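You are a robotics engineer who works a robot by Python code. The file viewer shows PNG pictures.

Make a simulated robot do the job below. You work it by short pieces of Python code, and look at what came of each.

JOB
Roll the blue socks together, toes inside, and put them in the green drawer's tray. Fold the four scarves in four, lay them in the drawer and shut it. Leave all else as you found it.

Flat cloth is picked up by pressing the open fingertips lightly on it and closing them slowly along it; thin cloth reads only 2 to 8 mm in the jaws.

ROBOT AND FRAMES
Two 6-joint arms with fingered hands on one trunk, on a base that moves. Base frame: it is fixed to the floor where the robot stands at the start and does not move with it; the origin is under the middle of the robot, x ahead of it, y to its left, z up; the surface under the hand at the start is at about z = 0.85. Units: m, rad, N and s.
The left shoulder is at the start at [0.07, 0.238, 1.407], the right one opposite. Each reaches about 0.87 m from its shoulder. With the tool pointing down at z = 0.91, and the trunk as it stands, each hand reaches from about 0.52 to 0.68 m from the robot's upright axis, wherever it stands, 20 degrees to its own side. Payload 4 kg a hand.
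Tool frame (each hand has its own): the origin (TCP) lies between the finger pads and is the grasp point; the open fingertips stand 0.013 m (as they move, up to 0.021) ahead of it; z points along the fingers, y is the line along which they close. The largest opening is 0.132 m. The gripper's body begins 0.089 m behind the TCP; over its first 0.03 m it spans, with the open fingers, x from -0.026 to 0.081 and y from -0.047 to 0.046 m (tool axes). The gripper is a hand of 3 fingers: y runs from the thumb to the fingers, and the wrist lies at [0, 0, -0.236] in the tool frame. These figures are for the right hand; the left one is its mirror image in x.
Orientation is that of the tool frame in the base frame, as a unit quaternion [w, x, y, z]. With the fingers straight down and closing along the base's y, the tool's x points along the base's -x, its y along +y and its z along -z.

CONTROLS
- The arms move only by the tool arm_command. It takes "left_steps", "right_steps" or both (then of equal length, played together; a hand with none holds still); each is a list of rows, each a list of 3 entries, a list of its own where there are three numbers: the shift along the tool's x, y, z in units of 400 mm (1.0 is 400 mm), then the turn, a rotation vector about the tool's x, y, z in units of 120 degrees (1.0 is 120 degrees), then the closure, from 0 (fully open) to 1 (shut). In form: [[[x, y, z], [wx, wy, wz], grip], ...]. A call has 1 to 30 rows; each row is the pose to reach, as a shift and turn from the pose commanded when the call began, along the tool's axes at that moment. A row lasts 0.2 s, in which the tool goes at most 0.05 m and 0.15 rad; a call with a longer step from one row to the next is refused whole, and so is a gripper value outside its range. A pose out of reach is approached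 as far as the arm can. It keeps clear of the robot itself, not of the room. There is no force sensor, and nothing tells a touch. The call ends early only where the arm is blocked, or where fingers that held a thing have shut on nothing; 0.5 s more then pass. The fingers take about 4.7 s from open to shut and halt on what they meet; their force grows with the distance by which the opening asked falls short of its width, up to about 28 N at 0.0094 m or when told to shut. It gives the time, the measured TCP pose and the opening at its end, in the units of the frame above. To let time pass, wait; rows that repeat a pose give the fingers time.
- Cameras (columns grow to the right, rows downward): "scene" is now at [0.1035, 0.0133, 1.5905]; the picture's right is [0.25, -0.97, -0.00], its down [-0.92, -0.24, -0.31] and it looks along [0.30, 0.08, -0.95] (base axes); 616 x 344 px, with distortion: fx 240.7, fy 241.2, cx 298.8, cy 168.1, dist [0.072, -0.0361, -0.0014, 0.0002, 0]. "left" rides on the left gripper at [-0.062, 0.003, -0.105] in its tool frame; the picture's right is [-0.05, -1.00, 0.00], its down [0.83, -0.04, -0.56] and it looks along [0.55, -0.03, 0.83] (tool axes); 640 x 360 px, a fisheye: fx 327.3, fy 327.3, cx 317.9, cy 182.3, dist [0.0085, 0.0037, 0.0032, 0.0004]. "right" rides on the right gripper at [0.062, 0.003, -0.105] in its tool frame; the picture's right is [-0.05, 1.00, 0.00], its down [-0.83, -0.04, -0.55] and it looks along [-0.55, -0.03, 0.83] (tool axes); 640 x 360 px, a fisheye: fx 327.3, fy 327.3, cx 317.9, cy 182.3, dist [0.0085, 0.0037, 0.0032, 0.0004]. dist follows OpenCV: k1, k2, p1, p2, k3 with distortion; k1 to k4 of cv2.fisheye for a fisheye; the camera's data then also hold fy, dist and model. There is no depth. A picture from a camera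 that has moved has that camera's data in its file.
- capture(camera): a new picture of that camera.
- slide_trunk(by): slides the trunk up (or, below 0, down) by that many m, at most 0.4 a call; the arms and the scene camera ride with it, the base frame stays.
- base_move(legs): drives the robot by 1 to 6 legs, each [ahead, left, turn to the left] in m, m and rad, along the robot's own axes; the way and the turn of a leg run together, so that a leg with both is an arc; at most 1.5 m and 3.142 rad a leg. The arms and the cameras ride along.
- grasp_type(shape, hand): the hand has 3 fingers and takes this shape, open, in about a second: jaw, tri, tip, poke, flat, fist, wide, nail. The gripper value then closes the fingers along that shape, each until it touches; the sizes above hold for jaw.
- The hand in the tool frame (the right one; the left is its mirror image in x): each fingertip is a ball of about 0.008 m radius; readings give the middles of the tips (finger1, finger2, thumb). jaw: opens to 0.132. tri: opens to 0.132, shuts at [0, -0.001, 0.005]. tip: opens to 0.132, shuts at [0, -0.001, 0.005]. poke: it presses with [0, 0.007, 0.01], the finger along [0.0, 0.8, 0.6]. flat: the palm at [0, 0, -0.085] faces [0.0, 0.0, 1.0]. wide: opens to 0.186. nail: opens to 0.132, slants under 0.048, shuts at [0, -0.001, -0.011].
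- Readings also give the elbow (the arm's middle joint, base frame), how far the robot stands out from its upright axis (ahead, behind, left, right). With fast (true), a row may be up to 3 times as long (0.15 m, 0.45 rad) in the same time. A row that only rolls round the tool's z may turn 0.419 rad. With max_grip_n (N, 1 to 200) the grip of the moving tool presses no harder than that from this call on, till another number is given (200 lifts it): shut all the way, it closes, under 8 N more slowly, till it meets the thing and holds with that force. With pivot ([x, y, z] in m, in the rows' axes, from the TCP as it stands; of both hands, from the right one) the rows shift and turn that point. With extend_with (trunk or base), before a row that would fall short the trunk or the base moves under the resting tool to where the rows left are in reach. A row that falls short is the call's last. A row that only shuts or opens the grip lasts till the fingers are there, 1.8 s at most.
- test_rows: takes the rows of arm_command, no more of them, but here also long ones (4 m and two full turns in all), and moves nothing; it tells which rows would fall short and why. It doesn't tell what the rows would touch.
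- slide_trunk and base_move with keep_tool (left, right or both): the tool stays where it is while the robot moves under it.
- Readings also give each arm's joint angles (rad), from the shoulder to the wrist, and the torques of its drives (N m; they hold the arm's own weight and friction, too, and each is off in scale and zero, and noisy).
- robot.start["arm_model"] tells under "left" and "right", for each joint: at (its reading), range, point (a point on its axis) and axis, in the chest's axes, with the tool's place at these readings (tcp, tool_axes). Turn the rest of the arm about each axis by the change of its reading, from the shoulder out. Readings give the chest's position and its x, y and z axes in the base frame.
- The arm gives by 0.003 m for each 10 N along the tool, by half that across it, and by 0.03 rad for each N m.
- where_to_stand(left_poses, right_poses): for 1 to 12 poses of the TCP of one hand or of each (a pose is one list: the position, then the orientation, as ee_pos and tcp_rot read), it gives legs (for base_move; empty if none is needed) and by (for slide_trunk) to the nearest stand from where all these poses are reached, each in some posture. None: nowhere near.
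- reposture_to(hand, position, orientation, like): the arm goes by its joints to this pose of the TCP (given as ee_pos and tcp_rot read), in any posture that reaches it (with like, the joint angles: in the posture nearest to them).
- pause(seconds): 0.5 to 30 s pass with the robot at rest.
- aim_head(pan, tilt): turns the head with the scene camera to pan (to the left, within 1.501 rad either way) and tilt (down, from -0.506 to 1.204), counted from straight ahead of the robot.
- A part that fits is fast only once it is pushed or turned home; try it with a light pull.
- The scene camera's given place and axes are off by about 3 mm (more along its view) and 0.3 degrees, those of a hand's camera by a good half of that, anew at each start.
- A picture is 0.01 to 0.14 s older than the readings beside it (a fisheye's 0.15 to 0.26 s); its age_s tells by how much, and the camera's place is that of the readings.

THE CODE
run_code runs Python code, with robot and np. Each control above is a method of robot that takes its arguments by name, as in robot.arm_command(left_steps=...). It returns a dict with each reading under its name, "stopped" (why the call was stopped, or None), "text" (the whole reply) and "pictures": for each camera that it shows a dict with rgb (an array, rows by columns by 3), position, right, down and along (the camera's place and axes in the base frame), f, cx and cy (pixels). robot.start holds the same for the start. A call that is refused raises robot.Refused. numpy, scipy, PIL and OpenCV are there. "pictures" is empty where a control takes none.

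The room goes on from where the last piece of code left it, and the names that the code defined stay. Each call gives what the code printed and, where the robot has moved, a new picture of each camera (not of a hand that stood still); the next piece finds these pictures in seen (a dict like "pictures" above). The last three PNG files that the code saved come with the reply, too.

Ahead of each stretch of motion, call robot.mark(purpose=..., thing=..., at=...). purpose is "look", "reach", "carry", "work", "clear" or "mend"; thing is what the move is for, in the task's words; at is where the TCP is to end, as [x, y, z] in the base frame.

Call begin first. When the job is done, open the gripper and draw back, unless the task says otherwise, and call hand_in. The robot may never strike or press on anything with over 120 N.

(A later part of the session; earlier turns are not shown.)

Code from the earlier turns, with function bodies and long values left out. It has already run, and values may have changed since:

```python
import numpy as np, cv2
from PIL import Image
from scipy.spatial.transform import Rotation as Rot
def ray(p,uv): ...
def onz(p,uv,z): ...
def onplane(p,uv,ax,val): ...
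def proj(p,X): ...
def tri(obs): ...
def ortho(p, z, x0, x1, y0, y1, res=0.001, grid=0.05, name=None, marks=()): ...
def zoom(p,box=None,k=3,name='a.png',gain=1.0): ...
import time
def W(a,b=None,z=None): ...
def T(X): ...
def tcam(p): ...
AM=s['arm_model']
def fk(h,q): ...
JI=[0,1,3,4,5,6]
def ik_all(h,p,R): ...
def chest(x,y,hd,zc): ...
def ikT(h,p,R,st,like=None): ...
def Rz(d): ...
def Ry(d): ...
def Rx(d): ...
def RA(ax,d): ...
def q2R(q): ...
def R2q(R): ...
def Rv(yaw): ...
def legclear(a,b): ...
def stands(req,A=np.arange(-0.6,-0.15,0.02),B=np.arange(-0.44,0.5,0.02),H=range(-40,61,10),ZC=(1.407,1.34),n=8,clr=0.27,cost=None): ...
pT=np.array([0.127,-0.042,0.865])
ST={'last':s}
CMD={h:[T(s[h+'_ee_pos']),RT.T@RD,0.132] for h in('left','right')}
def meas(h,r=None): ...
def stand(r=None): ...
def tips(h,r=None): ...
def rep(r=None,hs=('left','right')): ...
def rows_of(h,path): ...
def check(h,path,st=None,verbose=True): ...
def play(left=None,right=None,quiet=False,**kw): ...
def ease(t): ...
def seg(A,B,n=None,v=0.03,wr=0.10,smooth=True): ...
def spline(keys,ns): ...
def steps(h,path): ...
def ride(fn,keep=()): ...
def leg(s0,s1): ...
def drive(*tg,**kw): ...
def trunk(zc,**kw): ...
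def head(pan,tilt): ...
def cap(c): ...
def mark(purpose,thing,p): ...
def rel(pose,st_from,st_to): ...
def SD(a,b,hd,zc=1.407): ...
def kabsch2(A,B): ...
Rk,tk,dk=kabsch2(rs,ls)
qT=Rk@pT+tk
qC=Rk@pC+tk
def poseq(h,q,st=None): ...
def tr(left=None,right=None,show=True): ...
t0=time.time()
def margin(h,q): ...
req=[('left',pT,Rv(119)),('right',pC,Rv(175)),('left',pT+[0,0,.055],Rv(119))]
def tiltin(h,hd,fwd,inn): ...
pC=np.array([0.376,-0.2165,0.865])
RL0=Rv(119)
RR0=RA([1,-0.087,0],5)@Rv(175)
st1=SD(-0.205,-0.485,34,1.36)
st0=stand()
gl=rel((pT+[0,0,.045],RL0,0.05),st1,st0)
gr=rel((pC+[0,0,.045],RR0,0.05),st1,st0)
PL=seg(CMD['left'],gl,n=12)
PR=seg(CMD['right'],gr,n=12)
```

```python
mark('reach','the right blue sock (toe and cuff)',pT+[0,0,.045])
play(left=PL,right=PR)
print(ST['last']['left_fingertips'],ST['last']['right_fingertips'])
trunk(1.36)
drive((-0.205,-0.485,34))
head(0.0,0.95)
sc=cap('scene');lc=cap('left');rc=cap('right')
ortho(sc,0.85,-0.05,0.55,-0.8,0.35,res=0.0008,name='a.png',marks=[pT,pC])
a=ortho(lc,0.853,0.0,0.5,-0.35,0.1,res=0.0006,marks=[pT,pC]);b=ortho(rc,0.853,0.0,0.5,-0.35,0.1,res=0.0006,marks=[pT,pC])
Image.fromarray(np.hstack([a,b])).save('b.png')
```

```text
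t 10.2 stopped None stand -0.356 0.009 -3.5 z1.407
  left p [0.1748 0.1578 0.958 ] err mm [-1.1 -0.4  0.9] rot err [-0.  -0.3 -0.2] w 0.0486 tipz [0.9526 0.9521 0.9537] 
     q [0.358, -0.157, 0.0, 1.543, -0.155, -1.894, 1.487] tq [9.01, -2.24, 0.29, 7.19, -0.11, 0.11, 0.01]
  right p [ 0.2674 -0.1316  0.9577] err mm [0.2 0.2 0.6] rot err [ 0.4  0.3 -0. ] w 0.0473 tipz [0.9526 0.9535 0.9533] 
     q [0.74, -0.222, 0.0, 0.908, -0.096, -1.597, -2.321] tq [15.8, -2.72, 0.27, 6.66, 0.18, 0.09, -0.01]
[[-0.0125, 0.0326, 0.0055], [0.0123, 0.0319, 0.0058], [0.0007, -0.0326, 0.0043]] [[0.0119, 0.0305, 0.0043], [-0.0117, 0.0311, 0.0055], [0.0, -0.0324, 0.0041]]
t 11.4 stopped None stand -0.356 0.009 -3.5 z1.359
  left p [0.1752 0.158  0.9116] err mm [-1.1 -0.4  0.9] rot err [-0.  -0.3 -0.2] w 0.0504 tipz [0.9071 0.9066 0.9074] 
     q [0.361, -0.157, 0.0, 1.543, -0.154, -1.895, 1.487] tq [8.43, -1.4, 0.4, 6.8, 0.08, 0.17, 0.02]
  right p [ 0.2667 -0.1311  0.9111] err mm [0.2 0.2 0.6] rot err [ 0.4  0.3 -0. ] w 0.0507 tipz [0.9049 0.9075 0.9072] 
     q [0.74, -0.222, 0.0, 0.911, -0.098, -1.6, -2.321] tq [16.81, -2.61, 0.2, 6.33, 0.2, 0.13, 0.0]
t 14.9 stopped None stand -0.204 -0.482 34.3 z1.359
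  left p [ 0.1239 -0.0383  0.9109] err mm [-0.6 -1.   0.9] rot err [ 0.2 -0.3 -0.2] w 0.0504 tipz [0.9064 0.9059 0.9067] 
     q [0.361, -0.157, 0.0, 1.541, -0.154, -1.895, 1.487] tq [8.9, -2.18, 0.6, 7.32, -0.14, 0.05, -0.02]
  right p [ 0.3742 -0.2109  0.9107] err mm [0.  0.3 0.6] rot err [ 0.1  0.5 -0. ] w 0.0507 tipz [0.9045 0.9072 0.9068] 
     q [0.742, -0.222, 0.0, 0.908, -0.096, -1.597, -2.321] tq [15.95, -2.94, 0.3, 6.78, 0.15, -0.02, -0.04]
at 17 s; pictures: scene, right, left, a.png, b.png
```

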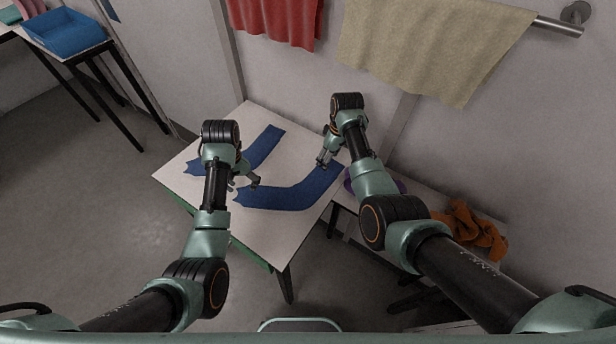

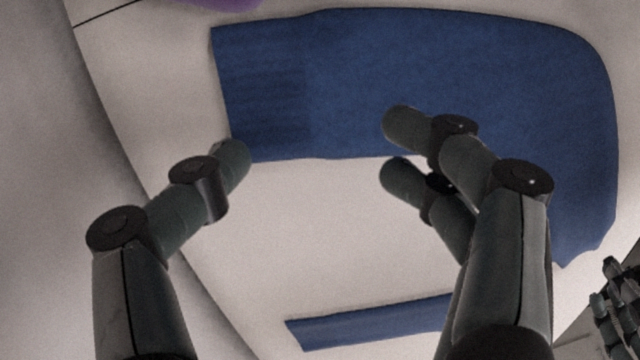

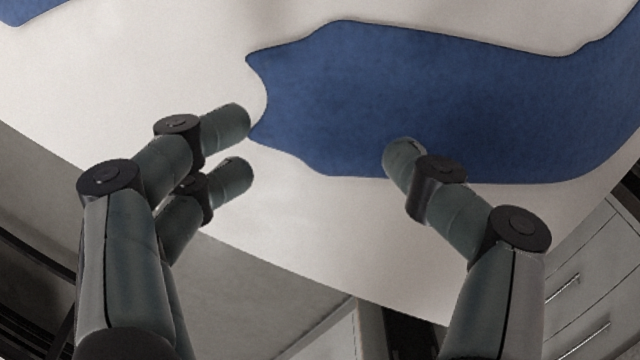

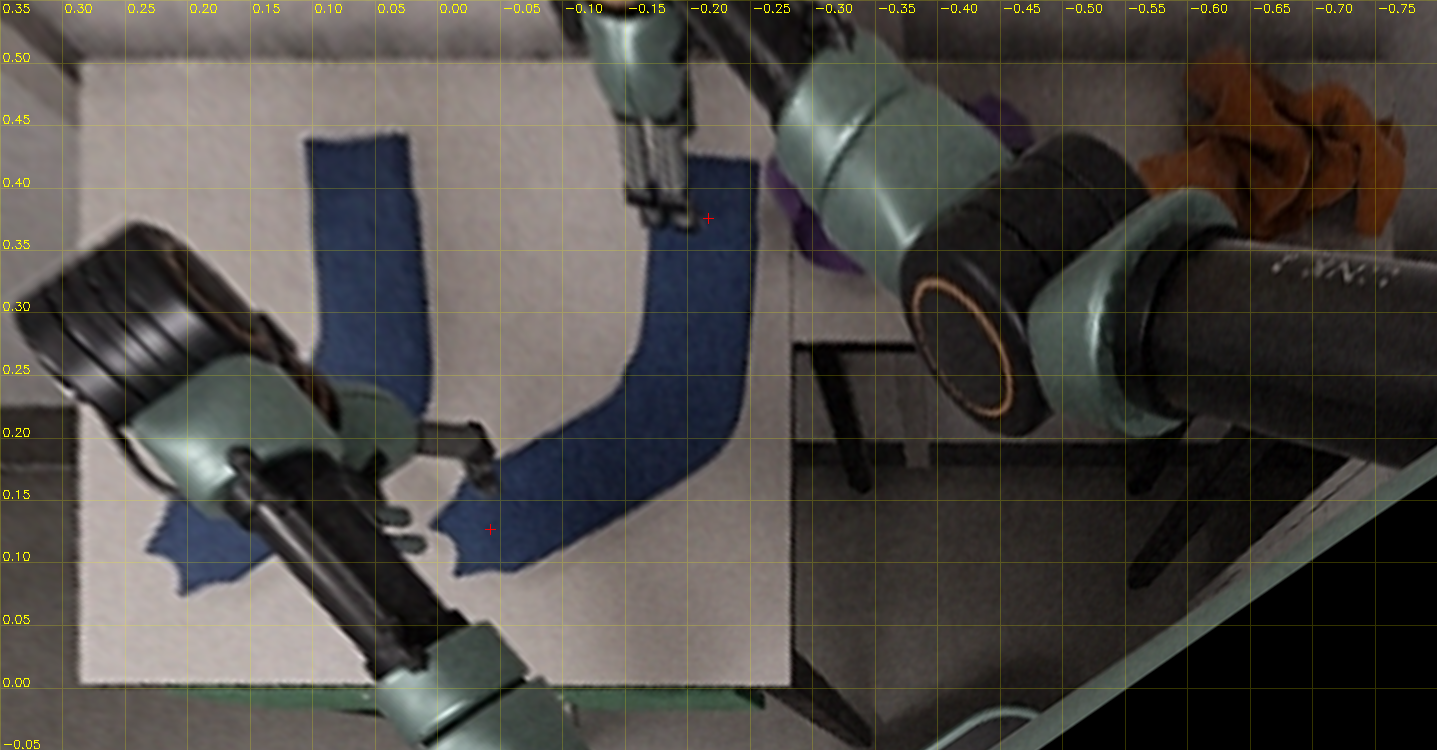

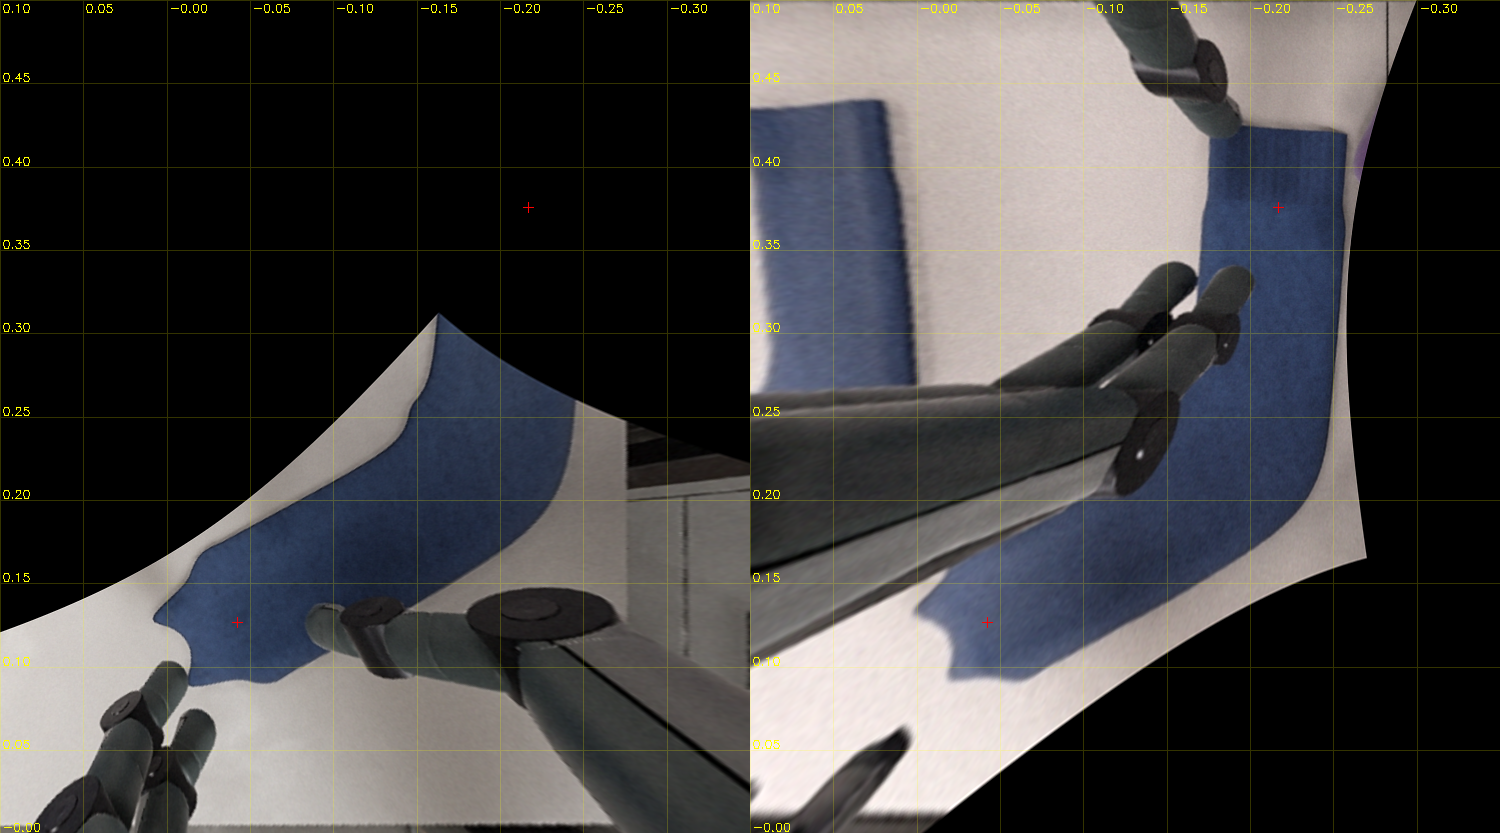

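```python
pT=np.array([0.132,-0.048,0.8645]);pC=np.array([0.378,-0.2145,0.8645])
RR0=RA([1,-0.087,0],2)@Rv(175)
PL=spline([CMD['left'],(pT+[0,0,.008],RL0,.05),(pT,RL0,.05)],[3,2]);PR=spline([CMD['right'],(pC+[0,0,.008],RR0,.05),(pC,RR0,.05)],[3,2])
check('left',PL);check('right',PR)
def run(left=None,right=None,**kw):
    for h,p in(('left',left),('right',right)):
        if p is not None:
            sp=steps(h,p); assert sp[0]<=0.0499 and sp[1]<=0.1499 or kw.get('fast'),(h,sp)
    assert tr(left,right)
    return play(left,right,**kw)
mark('reach','the right blue sock (toe and cuff)',pT)
run(PL,PR)
print(ST['last']['left_fingertips'],ST['last']['right_fingertips'])
```

```text
check left rows 5 worst margin,joint,row (-0.0, 1, 2) max jump 0.04 q end [ 0.35 -0.17  0.    1.4  -0.16 -1.75  1.51]
 check right rows 5 worst margin,joint,row (0.145, 1, 0) max jump 0.09 q end [ 0.84 -0.21  0.    0.59 -0.12 -1.41 -2.29]
TEST {'left hand would fall short': "row 3, 4, 5 (row 3: the arm would meet the robot's body; short by 0.008 m and 0.0 rad; another posture of the arm reaches the last pose; with extend_with the robot looks for a place from which the rows are in reach)"} idx [0 1 2 3 4]
Traceback (most recent call last):
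  File "code17", line 13, in <module>
    run(PL,PR)
    ~~~^^^^^^^
  File "code17", line 10, in run
    assert tr(left,right)
           ~~^^^^^^^^^^^^
AssertionError
at 17 s; pictures: scene
```

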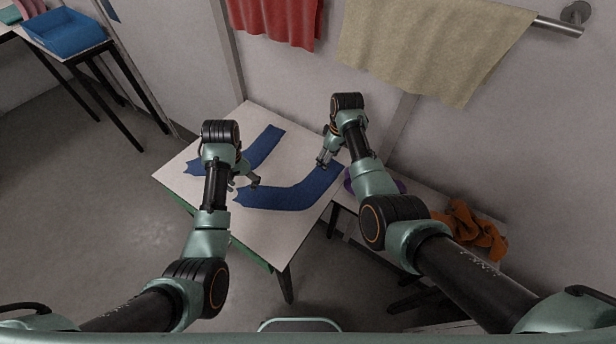

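```python
pT=np.array([0.129,-0.0425,0.8645]); RL0=RA([np.cos(np.radians(119)),np.sin(np.radians(119)),0],2)@Rv(119); print(RL0[:,2])
PL=spline([CMD['left'],(pT+[0,0,.008],RL0,.05),(pT,RL0,.05)],[3,2])
check('left',PL)
run(PL,PR)
print(ST['last']['left_fingertips'],ST['last']['right_fingertips'])
```

```text
[-0.0305 -0.0169 -0.9994]
 check left rows 5 worst margin,joint,row (0.047, 1, 0) max jump 0.05 q end [ 0.38 -0.15  0.    1.36 -0.15 -1.78  1.51]
t 18.8 stopped None stand -0.205 -0.482 34.3 z1.359
  left p [ 0.1284 -0.0433  0.8658] err mm [-0.6 -0.8  1.3] rot err [-0.  -0.4  0.1] w 0.0503 tipz [0.8607 0.8611 0.8618] 
     q [0.368, -0.155, 0.0, 1.386, -0.147, -1.782, 1.51] tq [8.48, -2.27, 0.52, 6.93, -0.08, 0.03, -0.02]
  right p [ 0.3776 -0.2141  0.8659] err mm [-0.4  0.4  1.4] rot err [ 0.2  0.4 -0.2] w 0.0508 tipz [0.8603 0.8617 0.8621] 
     q [0.822, -0.208, 0.0, 0.627, -0.112, -1.433, -2.288] tq [15.97, -2.09, 0.26, 5.99, 0.04, -0.07, -0.02]
[[-0.013, 0.0331, 0.0046], [0.0123, 0.0334, 0.0049], [0.0003, -0.0338, 0.0042]] [[0.0123, 0.033, 0.0054], [-0.0118, 0.0323, 0.0049], [-0.0003, -0.0343, 0.0036]]
at 19 s; pictures: scene, right, left
```

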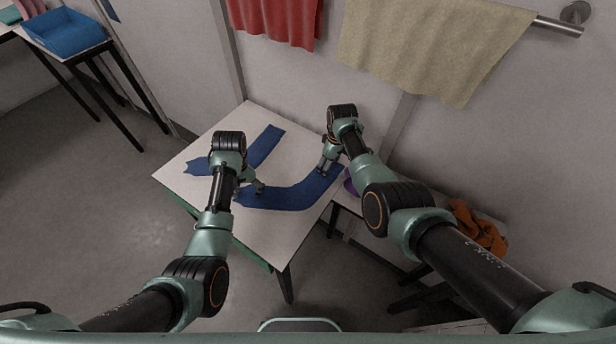

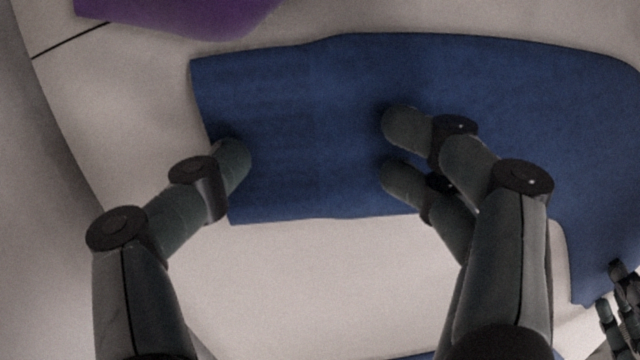

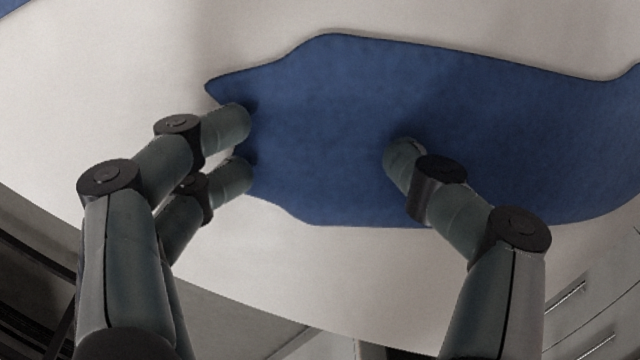

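```python
def hold(h,dz=0,w=None,n=1,d=(0,0,0)):
    p,R,w0=CMD[h]; return seg(CMD[h],(p+np.array(d)+[0,0,dz],R,w0 if w is None else w),n=n,smooth=False)
run(hold('left',-0.003,n=1),hold('right',-0.003,n=1))
print(ST['last']['left_fingertips'],ST['last']['right_fingertips'])
```

```text
t 19.4 stopped None stand -0.206 -0.483 34.3 z1.360
  left p [ 0.1284 -0.0432  0.8653] err mm [-0.6 -0.7  3.8] rot err [ 0.3 -0.5  0.2] w 0.0505 tipz [0.8604 0.8607 0.8611] 
     q [0.368, -0.155, 0.0, 1.381, -0.148, -1.773, 1.511] tq [7.57, -2.05, 0.42, 4.87, 0.02, 0.11, -0.01]
  right p [ 0.3768 -0.2139  0.8653] err mm [-1.2  0.6  3.8] rot err [ 0.4  0.2 -0.2] w 0.0507 tipz [0.8596 0.861  0.8606] 
     q [0.827, -0.208, 0.0, 0.613, -0.112, -1.422, -2.286] tq [14.13, -2.11, 0.17, 4.0, 0.09, -0.03, 0.03]
[[-0.013, 0.0331, 0.0046], [0.0123, 0.0334, 0.0049], [0.0003, -0.0338, 0.0042]] [[0.0123, 0.033, 0.0054], [-0.0118, 0.0323, 0.0049], [-0.0001, -0.0358, 0.0045]]
at 19 s; pictures: scene
```

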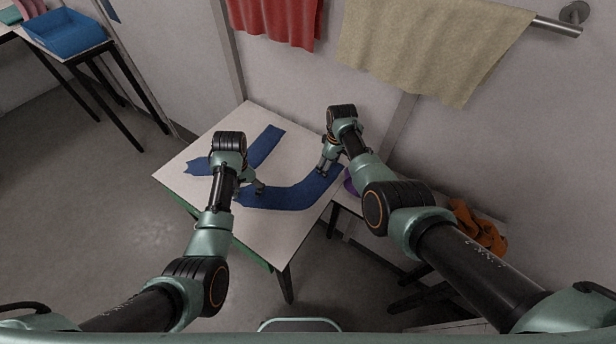

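```python
def close_path(h,dz=0.001,w1=0.0,rate=0.004,extra=2,d=(0,0,0)):
    p,R,w0=CMD[h]; n=int(np.ceil((w0-w1)/rate))
    P=[(p+np.array(d)*i/n+[0,0,dz*min(1,i/3)],R,w0+(w1-w0)*i/n) for i in range(1,n+1)]
    return P+[P[-1]]*extra
mark('work','the right blue sock (pinch)',pT)
play(close_path('left'),close_path('right'))
print(ST['last']['left_fingertips'],ST['last']['right_fingertips'])
```

```text
t 23.7 stopped None stand -0.205 -0.482 34.3 z1.359
  left p [ 0.1286 -0.0433  0.8636] err mm [-0.4 -0.8  1.1] rot err [-0.  -0.4  0.2] w 0.0074 tipz [0.8607 0.862  0.863 ] 
     q [0.368, -0.155, 0.0, 1.379, -0.145, -1.775, 1.511] tq [8.86, -1.43, 0.33, 6.57, -0.27, -0.06, 0.03]
  right p [ 0.3767 -0.2144  0.864 ] err mm [-1.3  0.1  1.5] rot err [ 0.2  0.4 -0.2] w 0.0071 tipz [0.8608 0.8617 0.8642] 
     q [0.82, -0.208, 0.0, 0.625, -0.112, -1.429, -2.288] tq [16.47, -2.1, 0.17, 5.7, -0.13, 0.17, 0.01]
[[-0.0121, 0.0056, 0.0025], [0.0118, 0.0064, 0.0019], [-0.0003, -0.0065, 0.0006]] [[0.0119, 0.0068, 0.0028], [-0.0125, 0.0064, 0.0028], [-0.0001, -0.0053, -0.0002]]
at 24 s; pictures: scene, right, left
```

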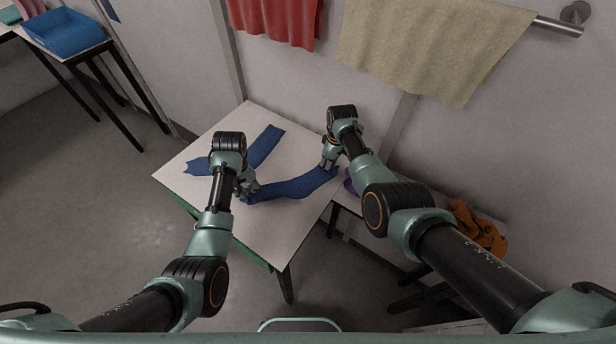

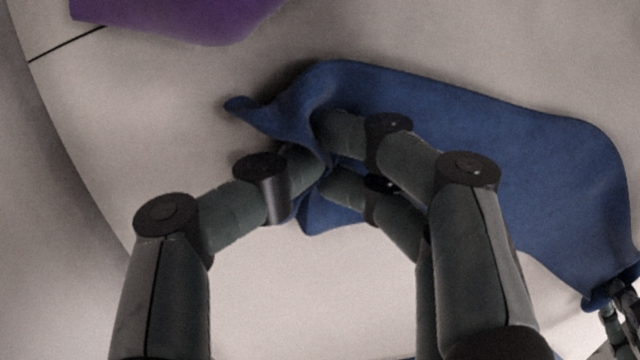

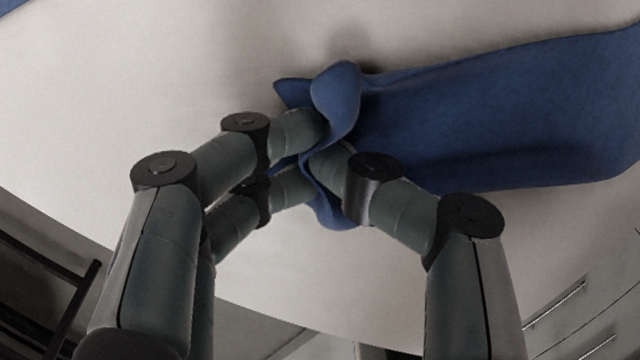

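```python
rs=np.array([[0.129,0.008,.85],[0.089,-0.014,.85],[0.426,-0.176,.85],[0.421,-0.258,.85]])
ls=np.array([[0.109,0.235,.85],[0.074,0.206,.85],[0.437,0.105,.85],[0.443,0.024,.85]])
Rk,tk,dk=kabsch2(rs,ls);print(dk,rs@Rk.T+tk-ls)
def hv(d): return np.array([np.cos(np.radians(d)),np.sin(np.radians(d)),0])
pT2=pT+0.025*hv(-61);pC2=pC+0.025*hv(175)
qT=Rk@pT2+tk;qC=Rk@pC2+tk;print(qT,qC)
for tl,tr_ in((0,10),(8,15),(-8,15),(12,22)):
    RL=RA(hv(119+dk),tl)@Rv(119+dk);RR=RA(hv(-5+dk),tr_)@Rv(175+dk)
    for zc in(1.36,1.33):
        print(tl,tr_,stands([('left',qT,RL),('right',qC,RR),('left',qT+0.03*hv(119+dk),RL),('right',qC+0.03*hv(-5+dk),RR)],A=np.arange(-0.34,-0.15,0.02),B=np.arange(-0.3,0.1,0.02),H=range(5,40,5),ZC=(zc,),clr=0.28,n=3))
```

```text
10.069911064007622 [[ 0.001  -0.0003  0.    ]
 [ 0.0004  0.      0.    ]
 [-0.0024  0.0004  0.    ]
 [ 0.001  -0.0002  0.    ]]
[0.1346 0.1656 0.8645] [0.3691 0.0569 0.8645]
0 10 []
0 10 []
8 15 []
8 15 []
-8 15 []
-8 15 []
12 22 []
12 22 []
at 24 s; pictures: none, as the robot has not moved
```

```python
for tx,tl,tr_ in((8,0,15),(8,8,20),(12,0,20),(14,0,15),(14,-8,24)):
    RL=RA(hv(29+dk),-tx)@RA(hv(119+dk),tl)@Rv(119+dk);RR=RA(hv(-5+dk),tr_)@Rv(175+dk)
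    for zc in(1.36,1.33):
        print(tx,tl,tr_,RL[:,2],stands([('left',qT,RL),('right',qC,RR),('left',qT+0.03*hv(119+dk),RL),('right',qC+0.03*hv(-5+dk),RR)],A=np.arange(-0.34,-0.15,0.02),B=np.arange(-0.3,0.1,0.02),H=range(5,40,5),ZC=(zc,),clr=0.275,n=3))
```

```text
8 0 15 [ 0.0877 -0.1081 -0.9903] []
8 0 15 [ 0.0877 -0.1081 -0.9903] []
8 8 20 [-0.0212 -0.1947 -0.9806] []
8 8 20 [-0.0212 -0.1947 -0.9806] []
12 0 20 [ 0.131  -0.1614 -0.9781] []
12 0 20 [ 0.131  -0.1614 -0.9781] []
14 0 15 [ 0.1525 -0.1878 -0.9703] []
14 0 15 [ 0.1525 -0.1878 -0.9703] []
14 -8 24 [ 0.259  -0.0983 -0.9609] []
14 -8 24 [ 0.259  -0.0983 -0.9609] []
at 24 s; pictures: none, as the robot has not moved
```

```python
tx,tl,tr_=10,4,20
RL=RA(hv(29+dk),-tx)@RA(hv(119+dk),tl)@Rv(119+dk);RR=RA(hv(-5+dk),tr_)@Rv(175+dk)
for st in(SD(-0.27,-0.13,20,1.36),SD(-0.27,-0.13,20,1.40),SD(-0.25,-0.1,20,1.38),SD(-0.27,-0.16,25,1.36)):
    for h,p,R in[('left',qT,RL),('right',qC,RR),('left',qT+0.03*hv(119+dk),RL),('right',qC+0.03*hv(-5+dk),RR)]:
        print(h,ikT(h,p,R,st))
    print()
sc=cap('scene')
uv=np.array([[258,326],[265,320],[300,318],[335,321],[341,329]])
for z in(.2,.25,.3): print(z,onz(sc,uv,z)[:,:2].round(3).tolist())
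zoom(sc,(230,280,380,344),k=8,gain=1.6)
```

```text
left (array([ 0.2208, -0.1547,  0.    ,  1.5652,  0.0381, -1.7933,  1.9405]), np.float64(0.026637430169452914), 1)
right (None, -9, -1)
left (array([ 0.1891, -0.0772,  0.    ,  1.6163,  0.1155, -1.813 ,  1.9399]), np.float64(0.18163126880793048), 1)
right (None, -9, -1)

left (array([ 0.2129, -0.1402,  0.    ,  1.4503,  0.0513, -1.6707,  1.9328]), np.float64(0.05550388746508955), 1)
right (None, -9, -1)
left (array([ 0.1792, -0.0697,  0.    ,  1.5027,  0.1202, -1.6904,  1.9243]), np.float64(0.19651492778147062), 1)
right (None, -9, -1)

left (array([ 0.1227, -0.226 ,  0.    ,  1.6122, -0.0368, -1.7439,  1.9203]), np.float64(-0.11606450954601999), 1)
right (array([ 0.7795, -0.1597,  0.    ,  0.5896,  0.2231, -1.2571, -2.8314]), np.float64(0.17056364531545398), 6)
left (array([ 0.0911, -0.1481,  0.    ,  1.6661,  0.0413, -1.7667,  1.9198]), np.float64(0.03981857087589563), 1)
right (None, -9, -1)

left (array([ 0.3091, -0.1795,  0.    ,  1.4394,  0.017 , -1.7703,  1.8702]), np.float64(-0.022995512088468784), 1)
right (None, -9, -1)
left (array([ 0.2825, -0.1087,  0.    ,  1.4885,  0.0848, -1.7936,  1.8598]), np.float64(0.11867519362508022), 1)
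right (None, -9, -1)

0.2 [[-0.151, -0.215], [-0.115, -0.227], [-0.016, -0.36], [0.068, -0.502], [0.057, -0.54]]
0.25 [[-0.15, -0.222], [-0.115, -0.234], [-0.019, -0.362], [0.062, -0.499], [0.051, -0.535]]
0.3 [[-0.148, -0.229], [-0.114, -0.241], [-0.022, -0.363], [0.055, -0.496], [0.045, -0.53]]
at 24 s; pictures: a.png
```

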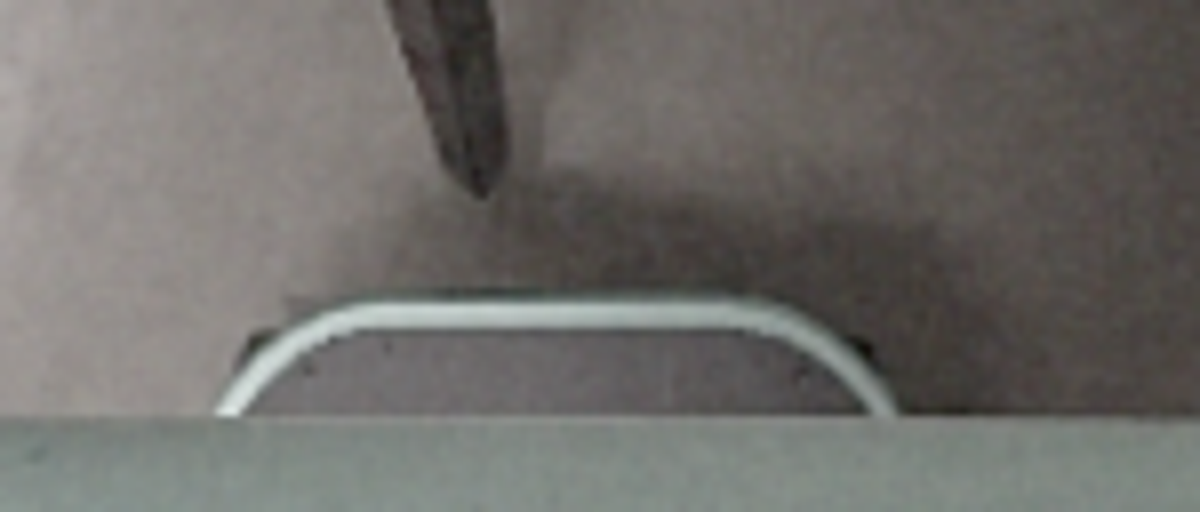

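```python
print(onz(sc,[[290.3,304.5]],0.0))
LEGS=[(0.03,-0.255),(0.03,0.255),(0.305,-0.735),(0.305,-0.31)]
def baseclear(a,b,hd):
    R=Rz(-hd)[:2,:2]; d=9
    for l in LEGS:
        v=np.abs(R@(np.array(l)-[a,b])); d=min(d,np.hypot(max(v[0]-0.12,0),max(v[1]-0.12,0))-0.12-0.022)
    c,s_=abs(np.cos(np.radians(hd))),abs(np.sin(np.radians(hd)))
    return min(d,b-(0.12*(c+s_)+0.12)+0.79)
def stands(req,A=np.arange(-0.6,-0.15,0.02),B=np.arange(-0.44,0.5,0.02),H=range(-40,61,10),ZC=(1.407,1.34),n=8,clr=0.025,cost=None):
    out=[]
    for a in A:
      for b in B:
        for hd in H:
          if baseclear(a,b,hd)<clr: continue
          for zc in ZC:
            m=9
            for h,p,R in req:
                m=min(m,ikT(h,p,R,(a,b,np.radians(hd),zc))[1])
                if m<0: break
            if m>0: out.append((round(min(m,0.2)-(cost(a,b,hd,zc) if cost else 0),3),round(m,3),round(a,2),round(b,2),hd,zc))
    out.sort(reverse=True)
    return [tuple(float(x) for x in o) for o in out[:n]]
for tx,tl,tr_,tf in((10,4,15,12),(10,4,15,18),(14,4,12,15)):
    RL=RA(hv(29+dk),-tx)@RA(hv(119+dk),tl)@Rv(119+dk);RR=RA(hv(85+dk),-tf)@RA(hv(-5+dk),tr_)@Rv(175+dk)
    print(tx,tl,tr_,tf,RR[:,2],stands([('left',qT,RL),('right',qC,RR),('left',qT+0.03*hv(119+dk),RL),('right',qC+0.02*hv(-5+dk),RR)],A=np.arange(-0.34,-0.15,0.02),B=np.arange(-0.3,0.1,0.02),H=range(5,40,5),ZC=(1.36,),n=4))
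```

```text
[[ 0.0179 -0.2721  0.    ]]
10 4 15 12 [ 0.1772  0.2756 -0.9448] []
10 4 15 18 [ 0.2744  0.2842 -0.9187] []
14 4 12 15 [ 0.2338  0.2295 -0.9448] [(0.018, 0.018, -0.28, -0.12, 20.0, 1.36), (0.001, 0.001, -0.3, -0.18, 30.0, 1.36)]
at 24 s; pictures: none, as the robot has not moved
```

```python
LEGS[0]=(0.022,-0.265);LEGS[1]=(0.022,0.265)
from scipy.optimize import differential_evolution
def lean(R,dx,dy): return Rot.from_rotvec(np.radians([dy,-dx,0])).as_matrix()@R   # fingers lean toward +a by dx, +b by dy
def ikm(h,p,R,st):
    q,m,j=ikT(h,p,R,st)
    if q is None:
        c,Rc=chest(*st); sg=1 if h=='left' else -1
        w=Rc.T@(p-0.2363*R[:,2]-c)-[0.0672,sg*0.2377,0]; return -0.3-10*max(np.linalg.norm(w)-0.636,0)
    return m
def f(x):
    st=SD(*x[:4]);RL=lean(Rv(119+dk),x[4],x[5]);RR=lean(Rv(175+dk),x[6],x[7])
    ms=[ikm(h,p,R,st) for h,p,R in[('left',qT,RL),('right',qC,RR),('right',qC+0.015*hv(-5+dk),RR),('left',qT+[0,0,.04],RL)]]
    return (x[4]**2+x[5]**2+x[6]**2+x[7]**2)/1000+30*sum(max(0.06-m,0) for m in ms)+100*max(0.03-baseclear(*x[:3]),0)
res=differential_evolution(f,[(-0.4,-0.15),(-0.35,0.1),(0,45),(1.28,1.42),(-25,25),(-25,25),(-25,30),(-25,30)],maxiter=60,popsize=10,seed=1,polish=False)
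print(res.x,res.fun,baseclear(*res.x[:3]))
```

```text
[ -0.3222  -0.1952  32.7008   1.2892  -1.8282 -15.9327  12.7306   8.2299] 0.48699097708723865 0.03952317627926876
at 24 s; pictures: none, as the robot has not moved
```

```python
RLl=lean(Rv(119),-4,-15);RRl=lean(Rv(175),14,6)
PL=seg(CMD['left'],(pT2+[0,0,.095],RLl,0),n=7);PR=seg(CMD['right'],(pC2+[0,0,.095],RRl,0),n=7)
check('left',PL);check('right',PR)
mark('carry','the right blue sock',qT)
run(PL,PR)
sc=cap('scene');zoom(sc,(150,90,400,260),k=5,gain=1.3)
```

```text
check left rows 7 worst margin,joint,row (-0.115, 5, 6) max jump 0.06 q end [ 0.55 -0.11  0.    1.37  0.11 -2.12  1.6 ]
 check right rows 7 worst margin,joint,row (-0.32, 1, 6) max jump 0.15 q end [ 0.52 -0.38  0.    1.34 -0.42 -1.63 -2.38]
TEST {'left hand would fall short': 'row 5, 6, 7 (row 5: joint 5 at its end (1 is at the shoulder); short by 0.012 m and 0.035 rad; the last pose is in reach with the trunk moved by 0.05 m; with extend_with the robot looks for a place from which the rows are in reach)', 'right hand would fall short': "row 4, 5, 6, 7 (row 4: the arm would meet the robot's body; short by 0.018 m and 0.052 rad; no clear posture reaches the last pose from here; it does with the base 0.0 m ahead and 0.1 to the left; it does with the tool turned by [0.0, 0.262, 0.035] rad about the base axes; with extend_with the robot looks for a place from which the rows are in reach)"} idx [0 1 2 3 4 5 6]
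Traceback (most recent call last):
  File "code26", line 6, in <module>
    run(PL,PR)
    ~~~^^^^^^^
  File "code17", line 10, in run
    assert tr(left,right)
           ~~^^^^^^^^^^^^
AssertionError
at 24 s; pictures: scene
```

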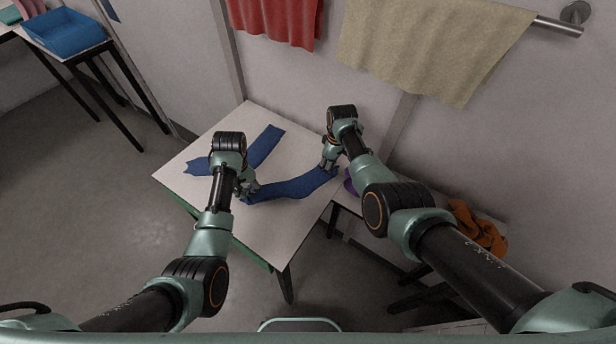

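```python
GRID=sorted([(dx,dy) for dx in range(-50,51,2) for dy in range(-50,51,2)],key=lambda v:v[0]**2+v[1]**2)
def autolean(h,p,R,st=None,m=0.07,pref=(0,0),extra=()):
    st=st or stand()
    for dx,dy in GRID:
        R2=lean(R,dx+pref[0],dy+pref[1])
        if all(ikT(h,p+np.array(e),R2,st)[1]>=m for e in((0,0,0),)+tuple(extra)): return R2,(dx+pref[0],dy+pref[1])
    return None,None
RLl,l1_=autolean('left',pT2+[0,0,.095],Rv(119));RRl,l2_=autolean('right',pC2+[0,0,.095],Rv(175));print(l1_,l2_)
PL=seg(CMD['left'],(pT2+[0,0,.095],RLl,0),n=7);PR=seg(CMD['right'],(pC2+[0,0,.095],RRl,0),n=7)
check('left',PL);check('right',PR)
print('right wrist',pC2+[0,0,.095]-0.236*RRl[:,2])
run(PL,PR)
sc=cap('scene');zoom(sc,(150,90,400,260),k=5,gain=1.3)
```

```text
(14, -6) (-4, 0)
 check left rows 7 worst margin,joint,row (0.051, 1, 1) max jump 0.07 q end [ 0.31 -0.12  0.    1.75  0.11 -1.91  1.55]
 check right rows 7 worst margin,joint,row (0.079, 1, 6) max jump 0.07 q end [ 0.81 -0.26  0.    0.92 -0.13 -1.8  -2.29]
right wrist [ 0.3696 -0.2123  1.1949]
t 26.3 stopped None stand -0.205 -0.481 34.3 z1.359
  left p [ 0.1399 -0.0652  0.961 ] err mm [-1.2 -0.8  1.5] rot err [ 0.  -0.2  0.1] w 0.0073 tipz [0.9594 0.9559 0.9618] 
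     q [0.298, -0.126, 0.0, 1.778, 0.106, -1.918, 1.552] tq [7.98, -1.01, 0.37, 6.72, 0.34, 0.23, -0.01]
  right p [ 0.3521 -0.2124  0.9613] err mm [-1.  -0.1  1.8] rot err [-0.2  0.2 -0. ] w 0.0067 tipz [0.9591 0.9589 0.9611] 
     q [0.803, -0.262, 0.0, 0.951, -0.133, -1.82, -2.292] tq [16.17, -3.55, 0.16, 6.3, 0.03, -0.1, -0.06]
at 27 s; pictures: scene, right, left, a.png
```

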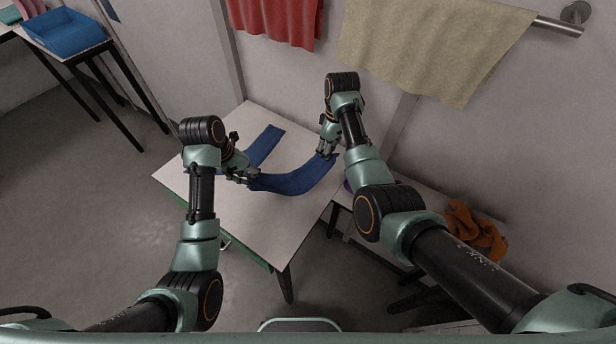

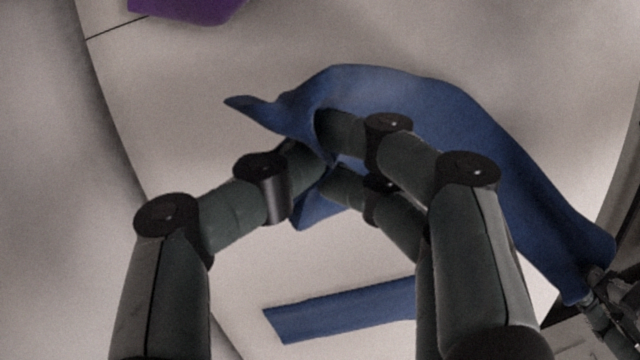

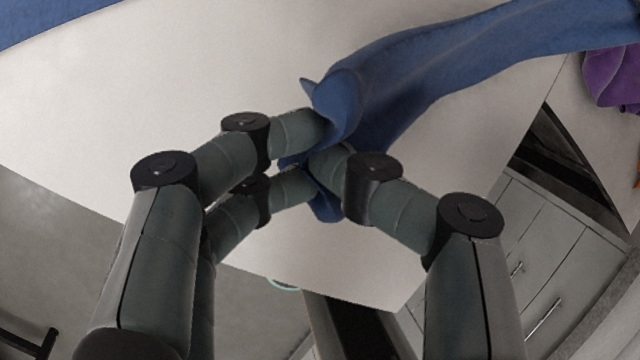

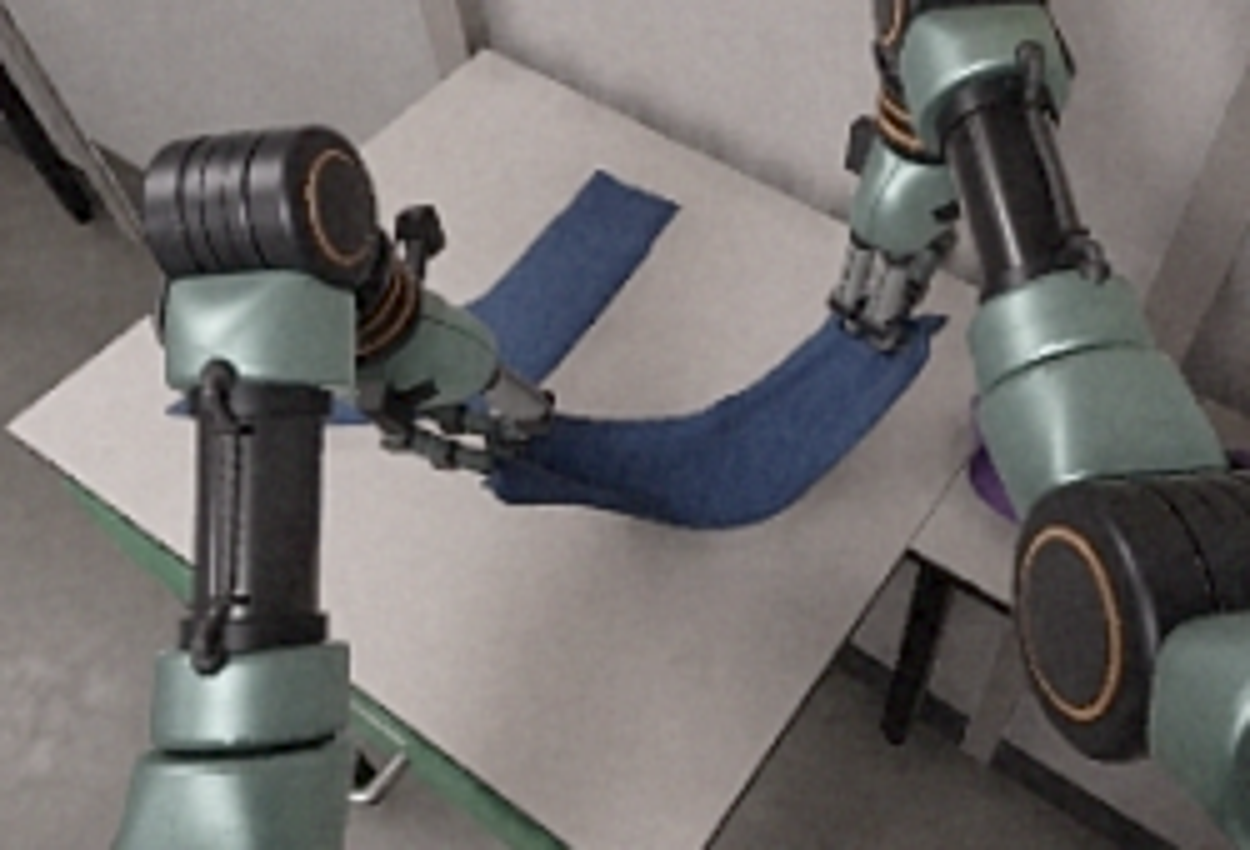

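```python
rc=cap('right');lc=cap('left')
print(tri([(sc,(297,195)),(rc,(462,90))]))
for t in np.linspace(0,1,6): print(round(baseclear(*(np.array([-0.205,-0.481,34.3])*(1-t)+t*np.array([-0.31,-0.38,33.5]))),3),round(baseclear(*(np.array([-0.31,-0.38,33.5])*(1-t)+t*np.array([-0.322,-0.195,32.7]))),3))
drive((-0.31,-0.38,33.5),(-0.322,-0.195,32.7))
sc=cap('scene');zoom(sc,(150,90,450,290),k=4.5,gain=1.3)
ortho(sc,0.853,-0.05,0.55,-0.3,0.35,res=0.0007,name='b.png',marks=[qT,qC])
```

```text
(array([ 0.2293, -0.1826,  0.8364]), [array([1.1, 1. ]), array([0.4, 6.1])])
0.022 0.078
0.043 0.06
0.059 0.045
0.065 0.036
0.072 0.034
0.078 0.039
t 31.6 stopped None stand -0.321 -0.196 32.8 z1.359
  left p [0.0343 0.2115 0.9608] err mm [-1.3 -0.8  1.5] rot err [ 0.  -0.2  0.1] w 0.0073 tipz [0.9592 0.9557 0.9616] 
     q [0.298, -0.124, 0.0, 1.777, 0.106, -1.918, 1.552] tq [7.86, -1.96, 0.53, 7.31, 0.14, 0.19, -0.01]
  right p [0.2429 0.0588 0.9609] err mm [-1.  -0.1  1.8] rot err [-0.2  0.2 -0. ] w 0.0067 tipz [0.9587 0.9585 0.9607] 
     q [0.803, -0.26, 0.0, 0.949, -0.129, -1.819, -2.292] tq [16.17, -3.74, 0.14, 6.44, 0.02, -0.12, -0.05]
at 32 s; pictures: scene, right, left, a.png, b.png
```

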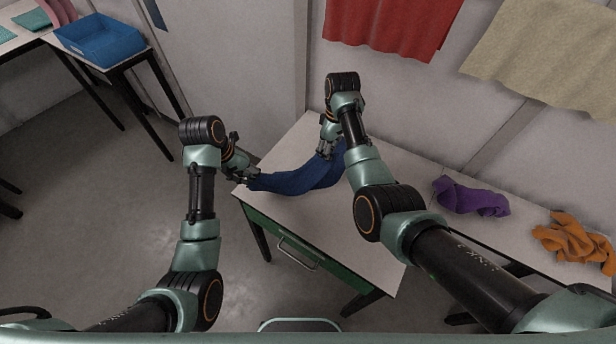

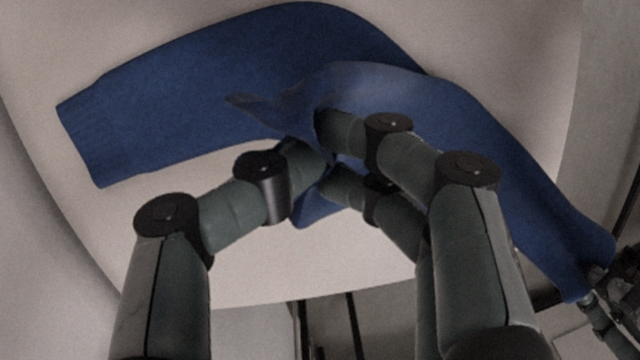

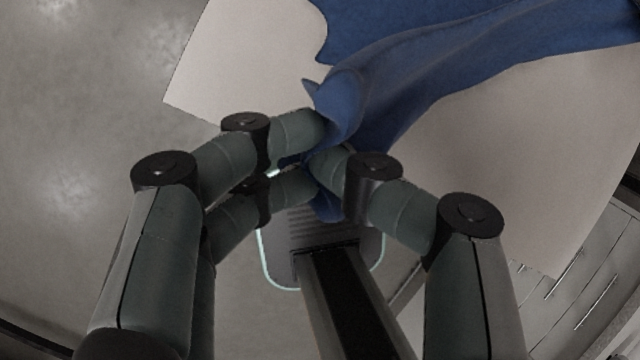

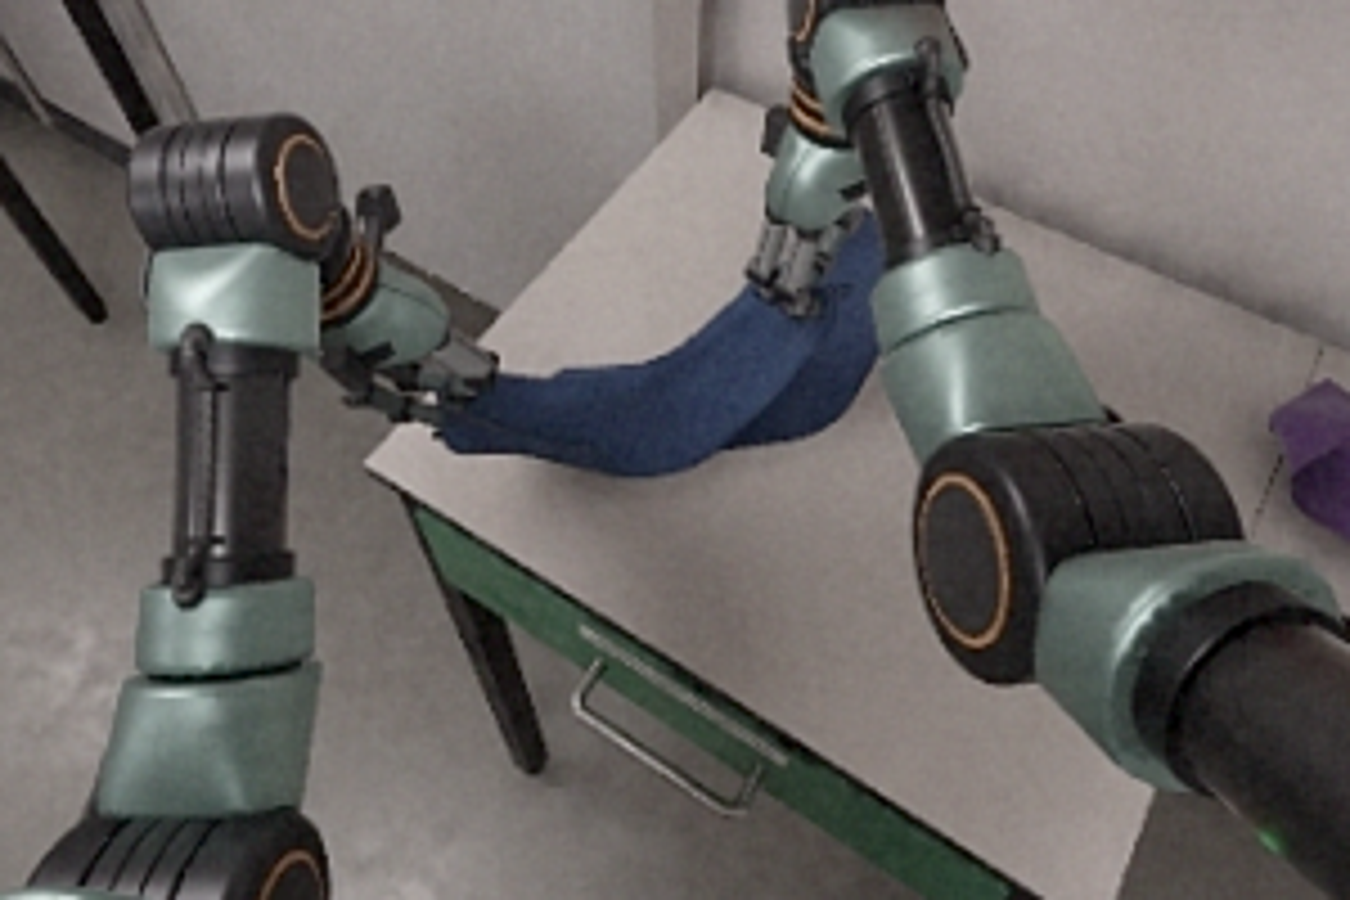

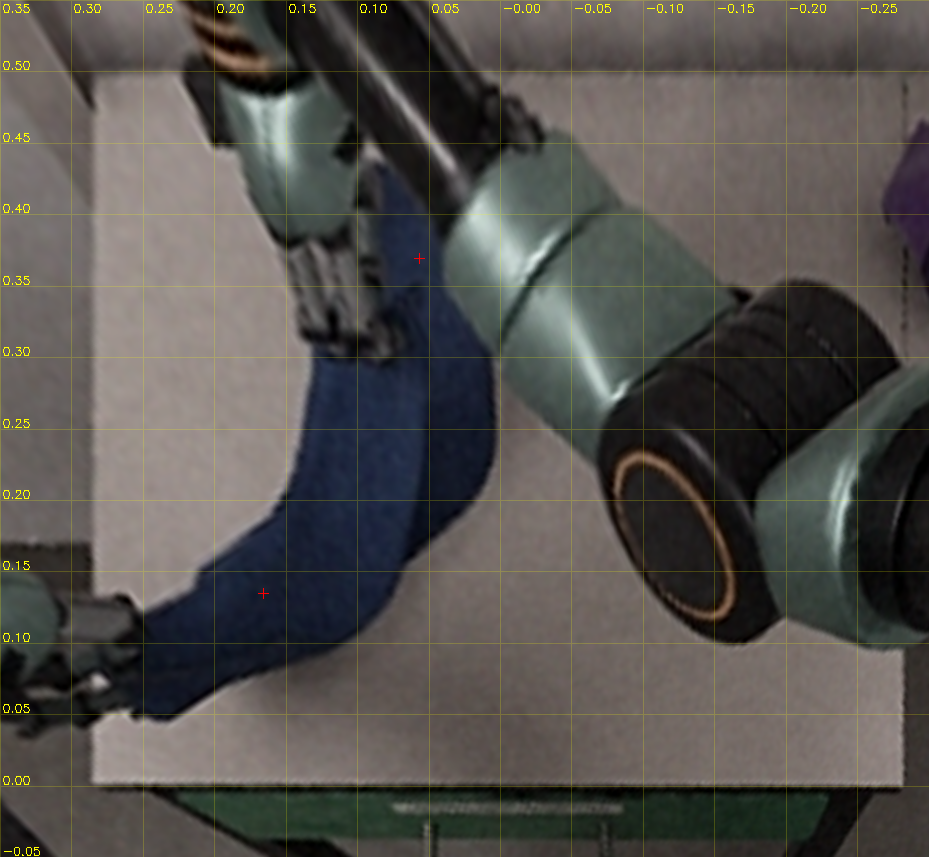

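```python
st=stand(); st2=(st[0],st[1],st[2],1.30)
off=np.array([-0.43,-0.9,0])
keysL=[];keysR=[]
for o,z in((0.04,0.945),(0.028,0.915),(0.008,0.882),(0,0.8675)):
    pl=qT+o*off;pl[2]=z+0.002;pr=qC+o*off;pr[2]=z
    Rl,a_=autolean('left',pl,Rv(119+dk),st2,m=0.05);Rr,b_=autolean('right',pr,Rv(175+dk),st2,m=0.05,extra=[(0.012,0,0)] if o==0 else ())
    print(o,z,a_,b_);keysL.append((pl,Rl,0));keysR.append((pr,Rr,0))
```

```text
0.04 0.945 (16, -30) (0, 0)
0.028 0.915 (-18, -14) (2, 2)
0.008 0.882 (-8, -14) (8, 4)
0 0.8675 (-6, -12) (12, 8)
at 32 s; pictures: none, as the robot has not moved
```

```python
st2=(st[0],st[1],st[2],1.31)
pl=qT+0.04*off;pl[2]=0.917;pr=qC+0.04*off;pr[2]=0.915
Rl,a_=autolean('left',pl,Rv(119+dk),st2,m=0.05,pref=(0,-6));Rr,b_=autolean('right',pr,Rv(175+dk),st2,m=0.05,pref=(10,4));print(a_,b_)
dz=np.array([0,0,st[3]-1.31])
PL=seg(CMD['left'],(pl+dz,Rl,0),n=8);PR=seg(CMD['right'],(pr+dz,Rr,0),n=8)
check('left',PL);check('right',PR)
```

```text
(-18, -18) (10, 4)
 check left rows 8 worst margin,joint,row (-0.065, 1, 3) max jump 0.21 q end [ 0.98 -0.3   0.    0.56  0.04 -1.95  1.98]
 check right rows 8 worst margin,joint,row (0.105, 1, 0) max jump 0.05 q end [ 0.83 -0.12  0.    0.92 -0.13 -1.58 -2.59]
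at 32 s; pictures: none, as the robot has not moved
```

```python
for hd,zc in((29,1.31),(29,1.33),(27,1.32),(25,1.32)):
  st2=(st[0],st[1],np.radians(hd),zc); print(hd,zc,round(baseclear(st[0],st[1],hd),3),end=' ')
  for o,z in((0.04,0.915),(0.02,0.89),(0,0.8675)):
    pl=qT+o*off;pl[2]=z+0.002;pr=qC+o*off;pr[2]=z
    Rl,a_=autolean('left',pl,Rv(119+dk),st2,m=0.05);Rr,b_=autolean('right',pr,Rv(175+dk),st2,m=0.05,extra=[(0.012,0,0)] if o==0 else ())
    print(a_,b_,end=' | ')
  print()
```

```text
29 1.31 0.039 (8, -22) (2, 4) | (-2, -14) (10, 4) | (-4, -8) (16, 12) | 
29 1.33 0.039 (2, -20) (4, 4) | (-2, -14) (8, 10) | (-2, -8) (16, 16) | 
27 1.32 0.041 (6, -18) (4, 6) | (-6, -10) (10, 10) | (0, -6) (16, 18) | 
25 1.32 0.042 (8, -16) (8, 4) | (-2, -8) (12, 10) | (0, -4) (18, 20) |
at 32 s; pictures: none, as the robot has not moved
```

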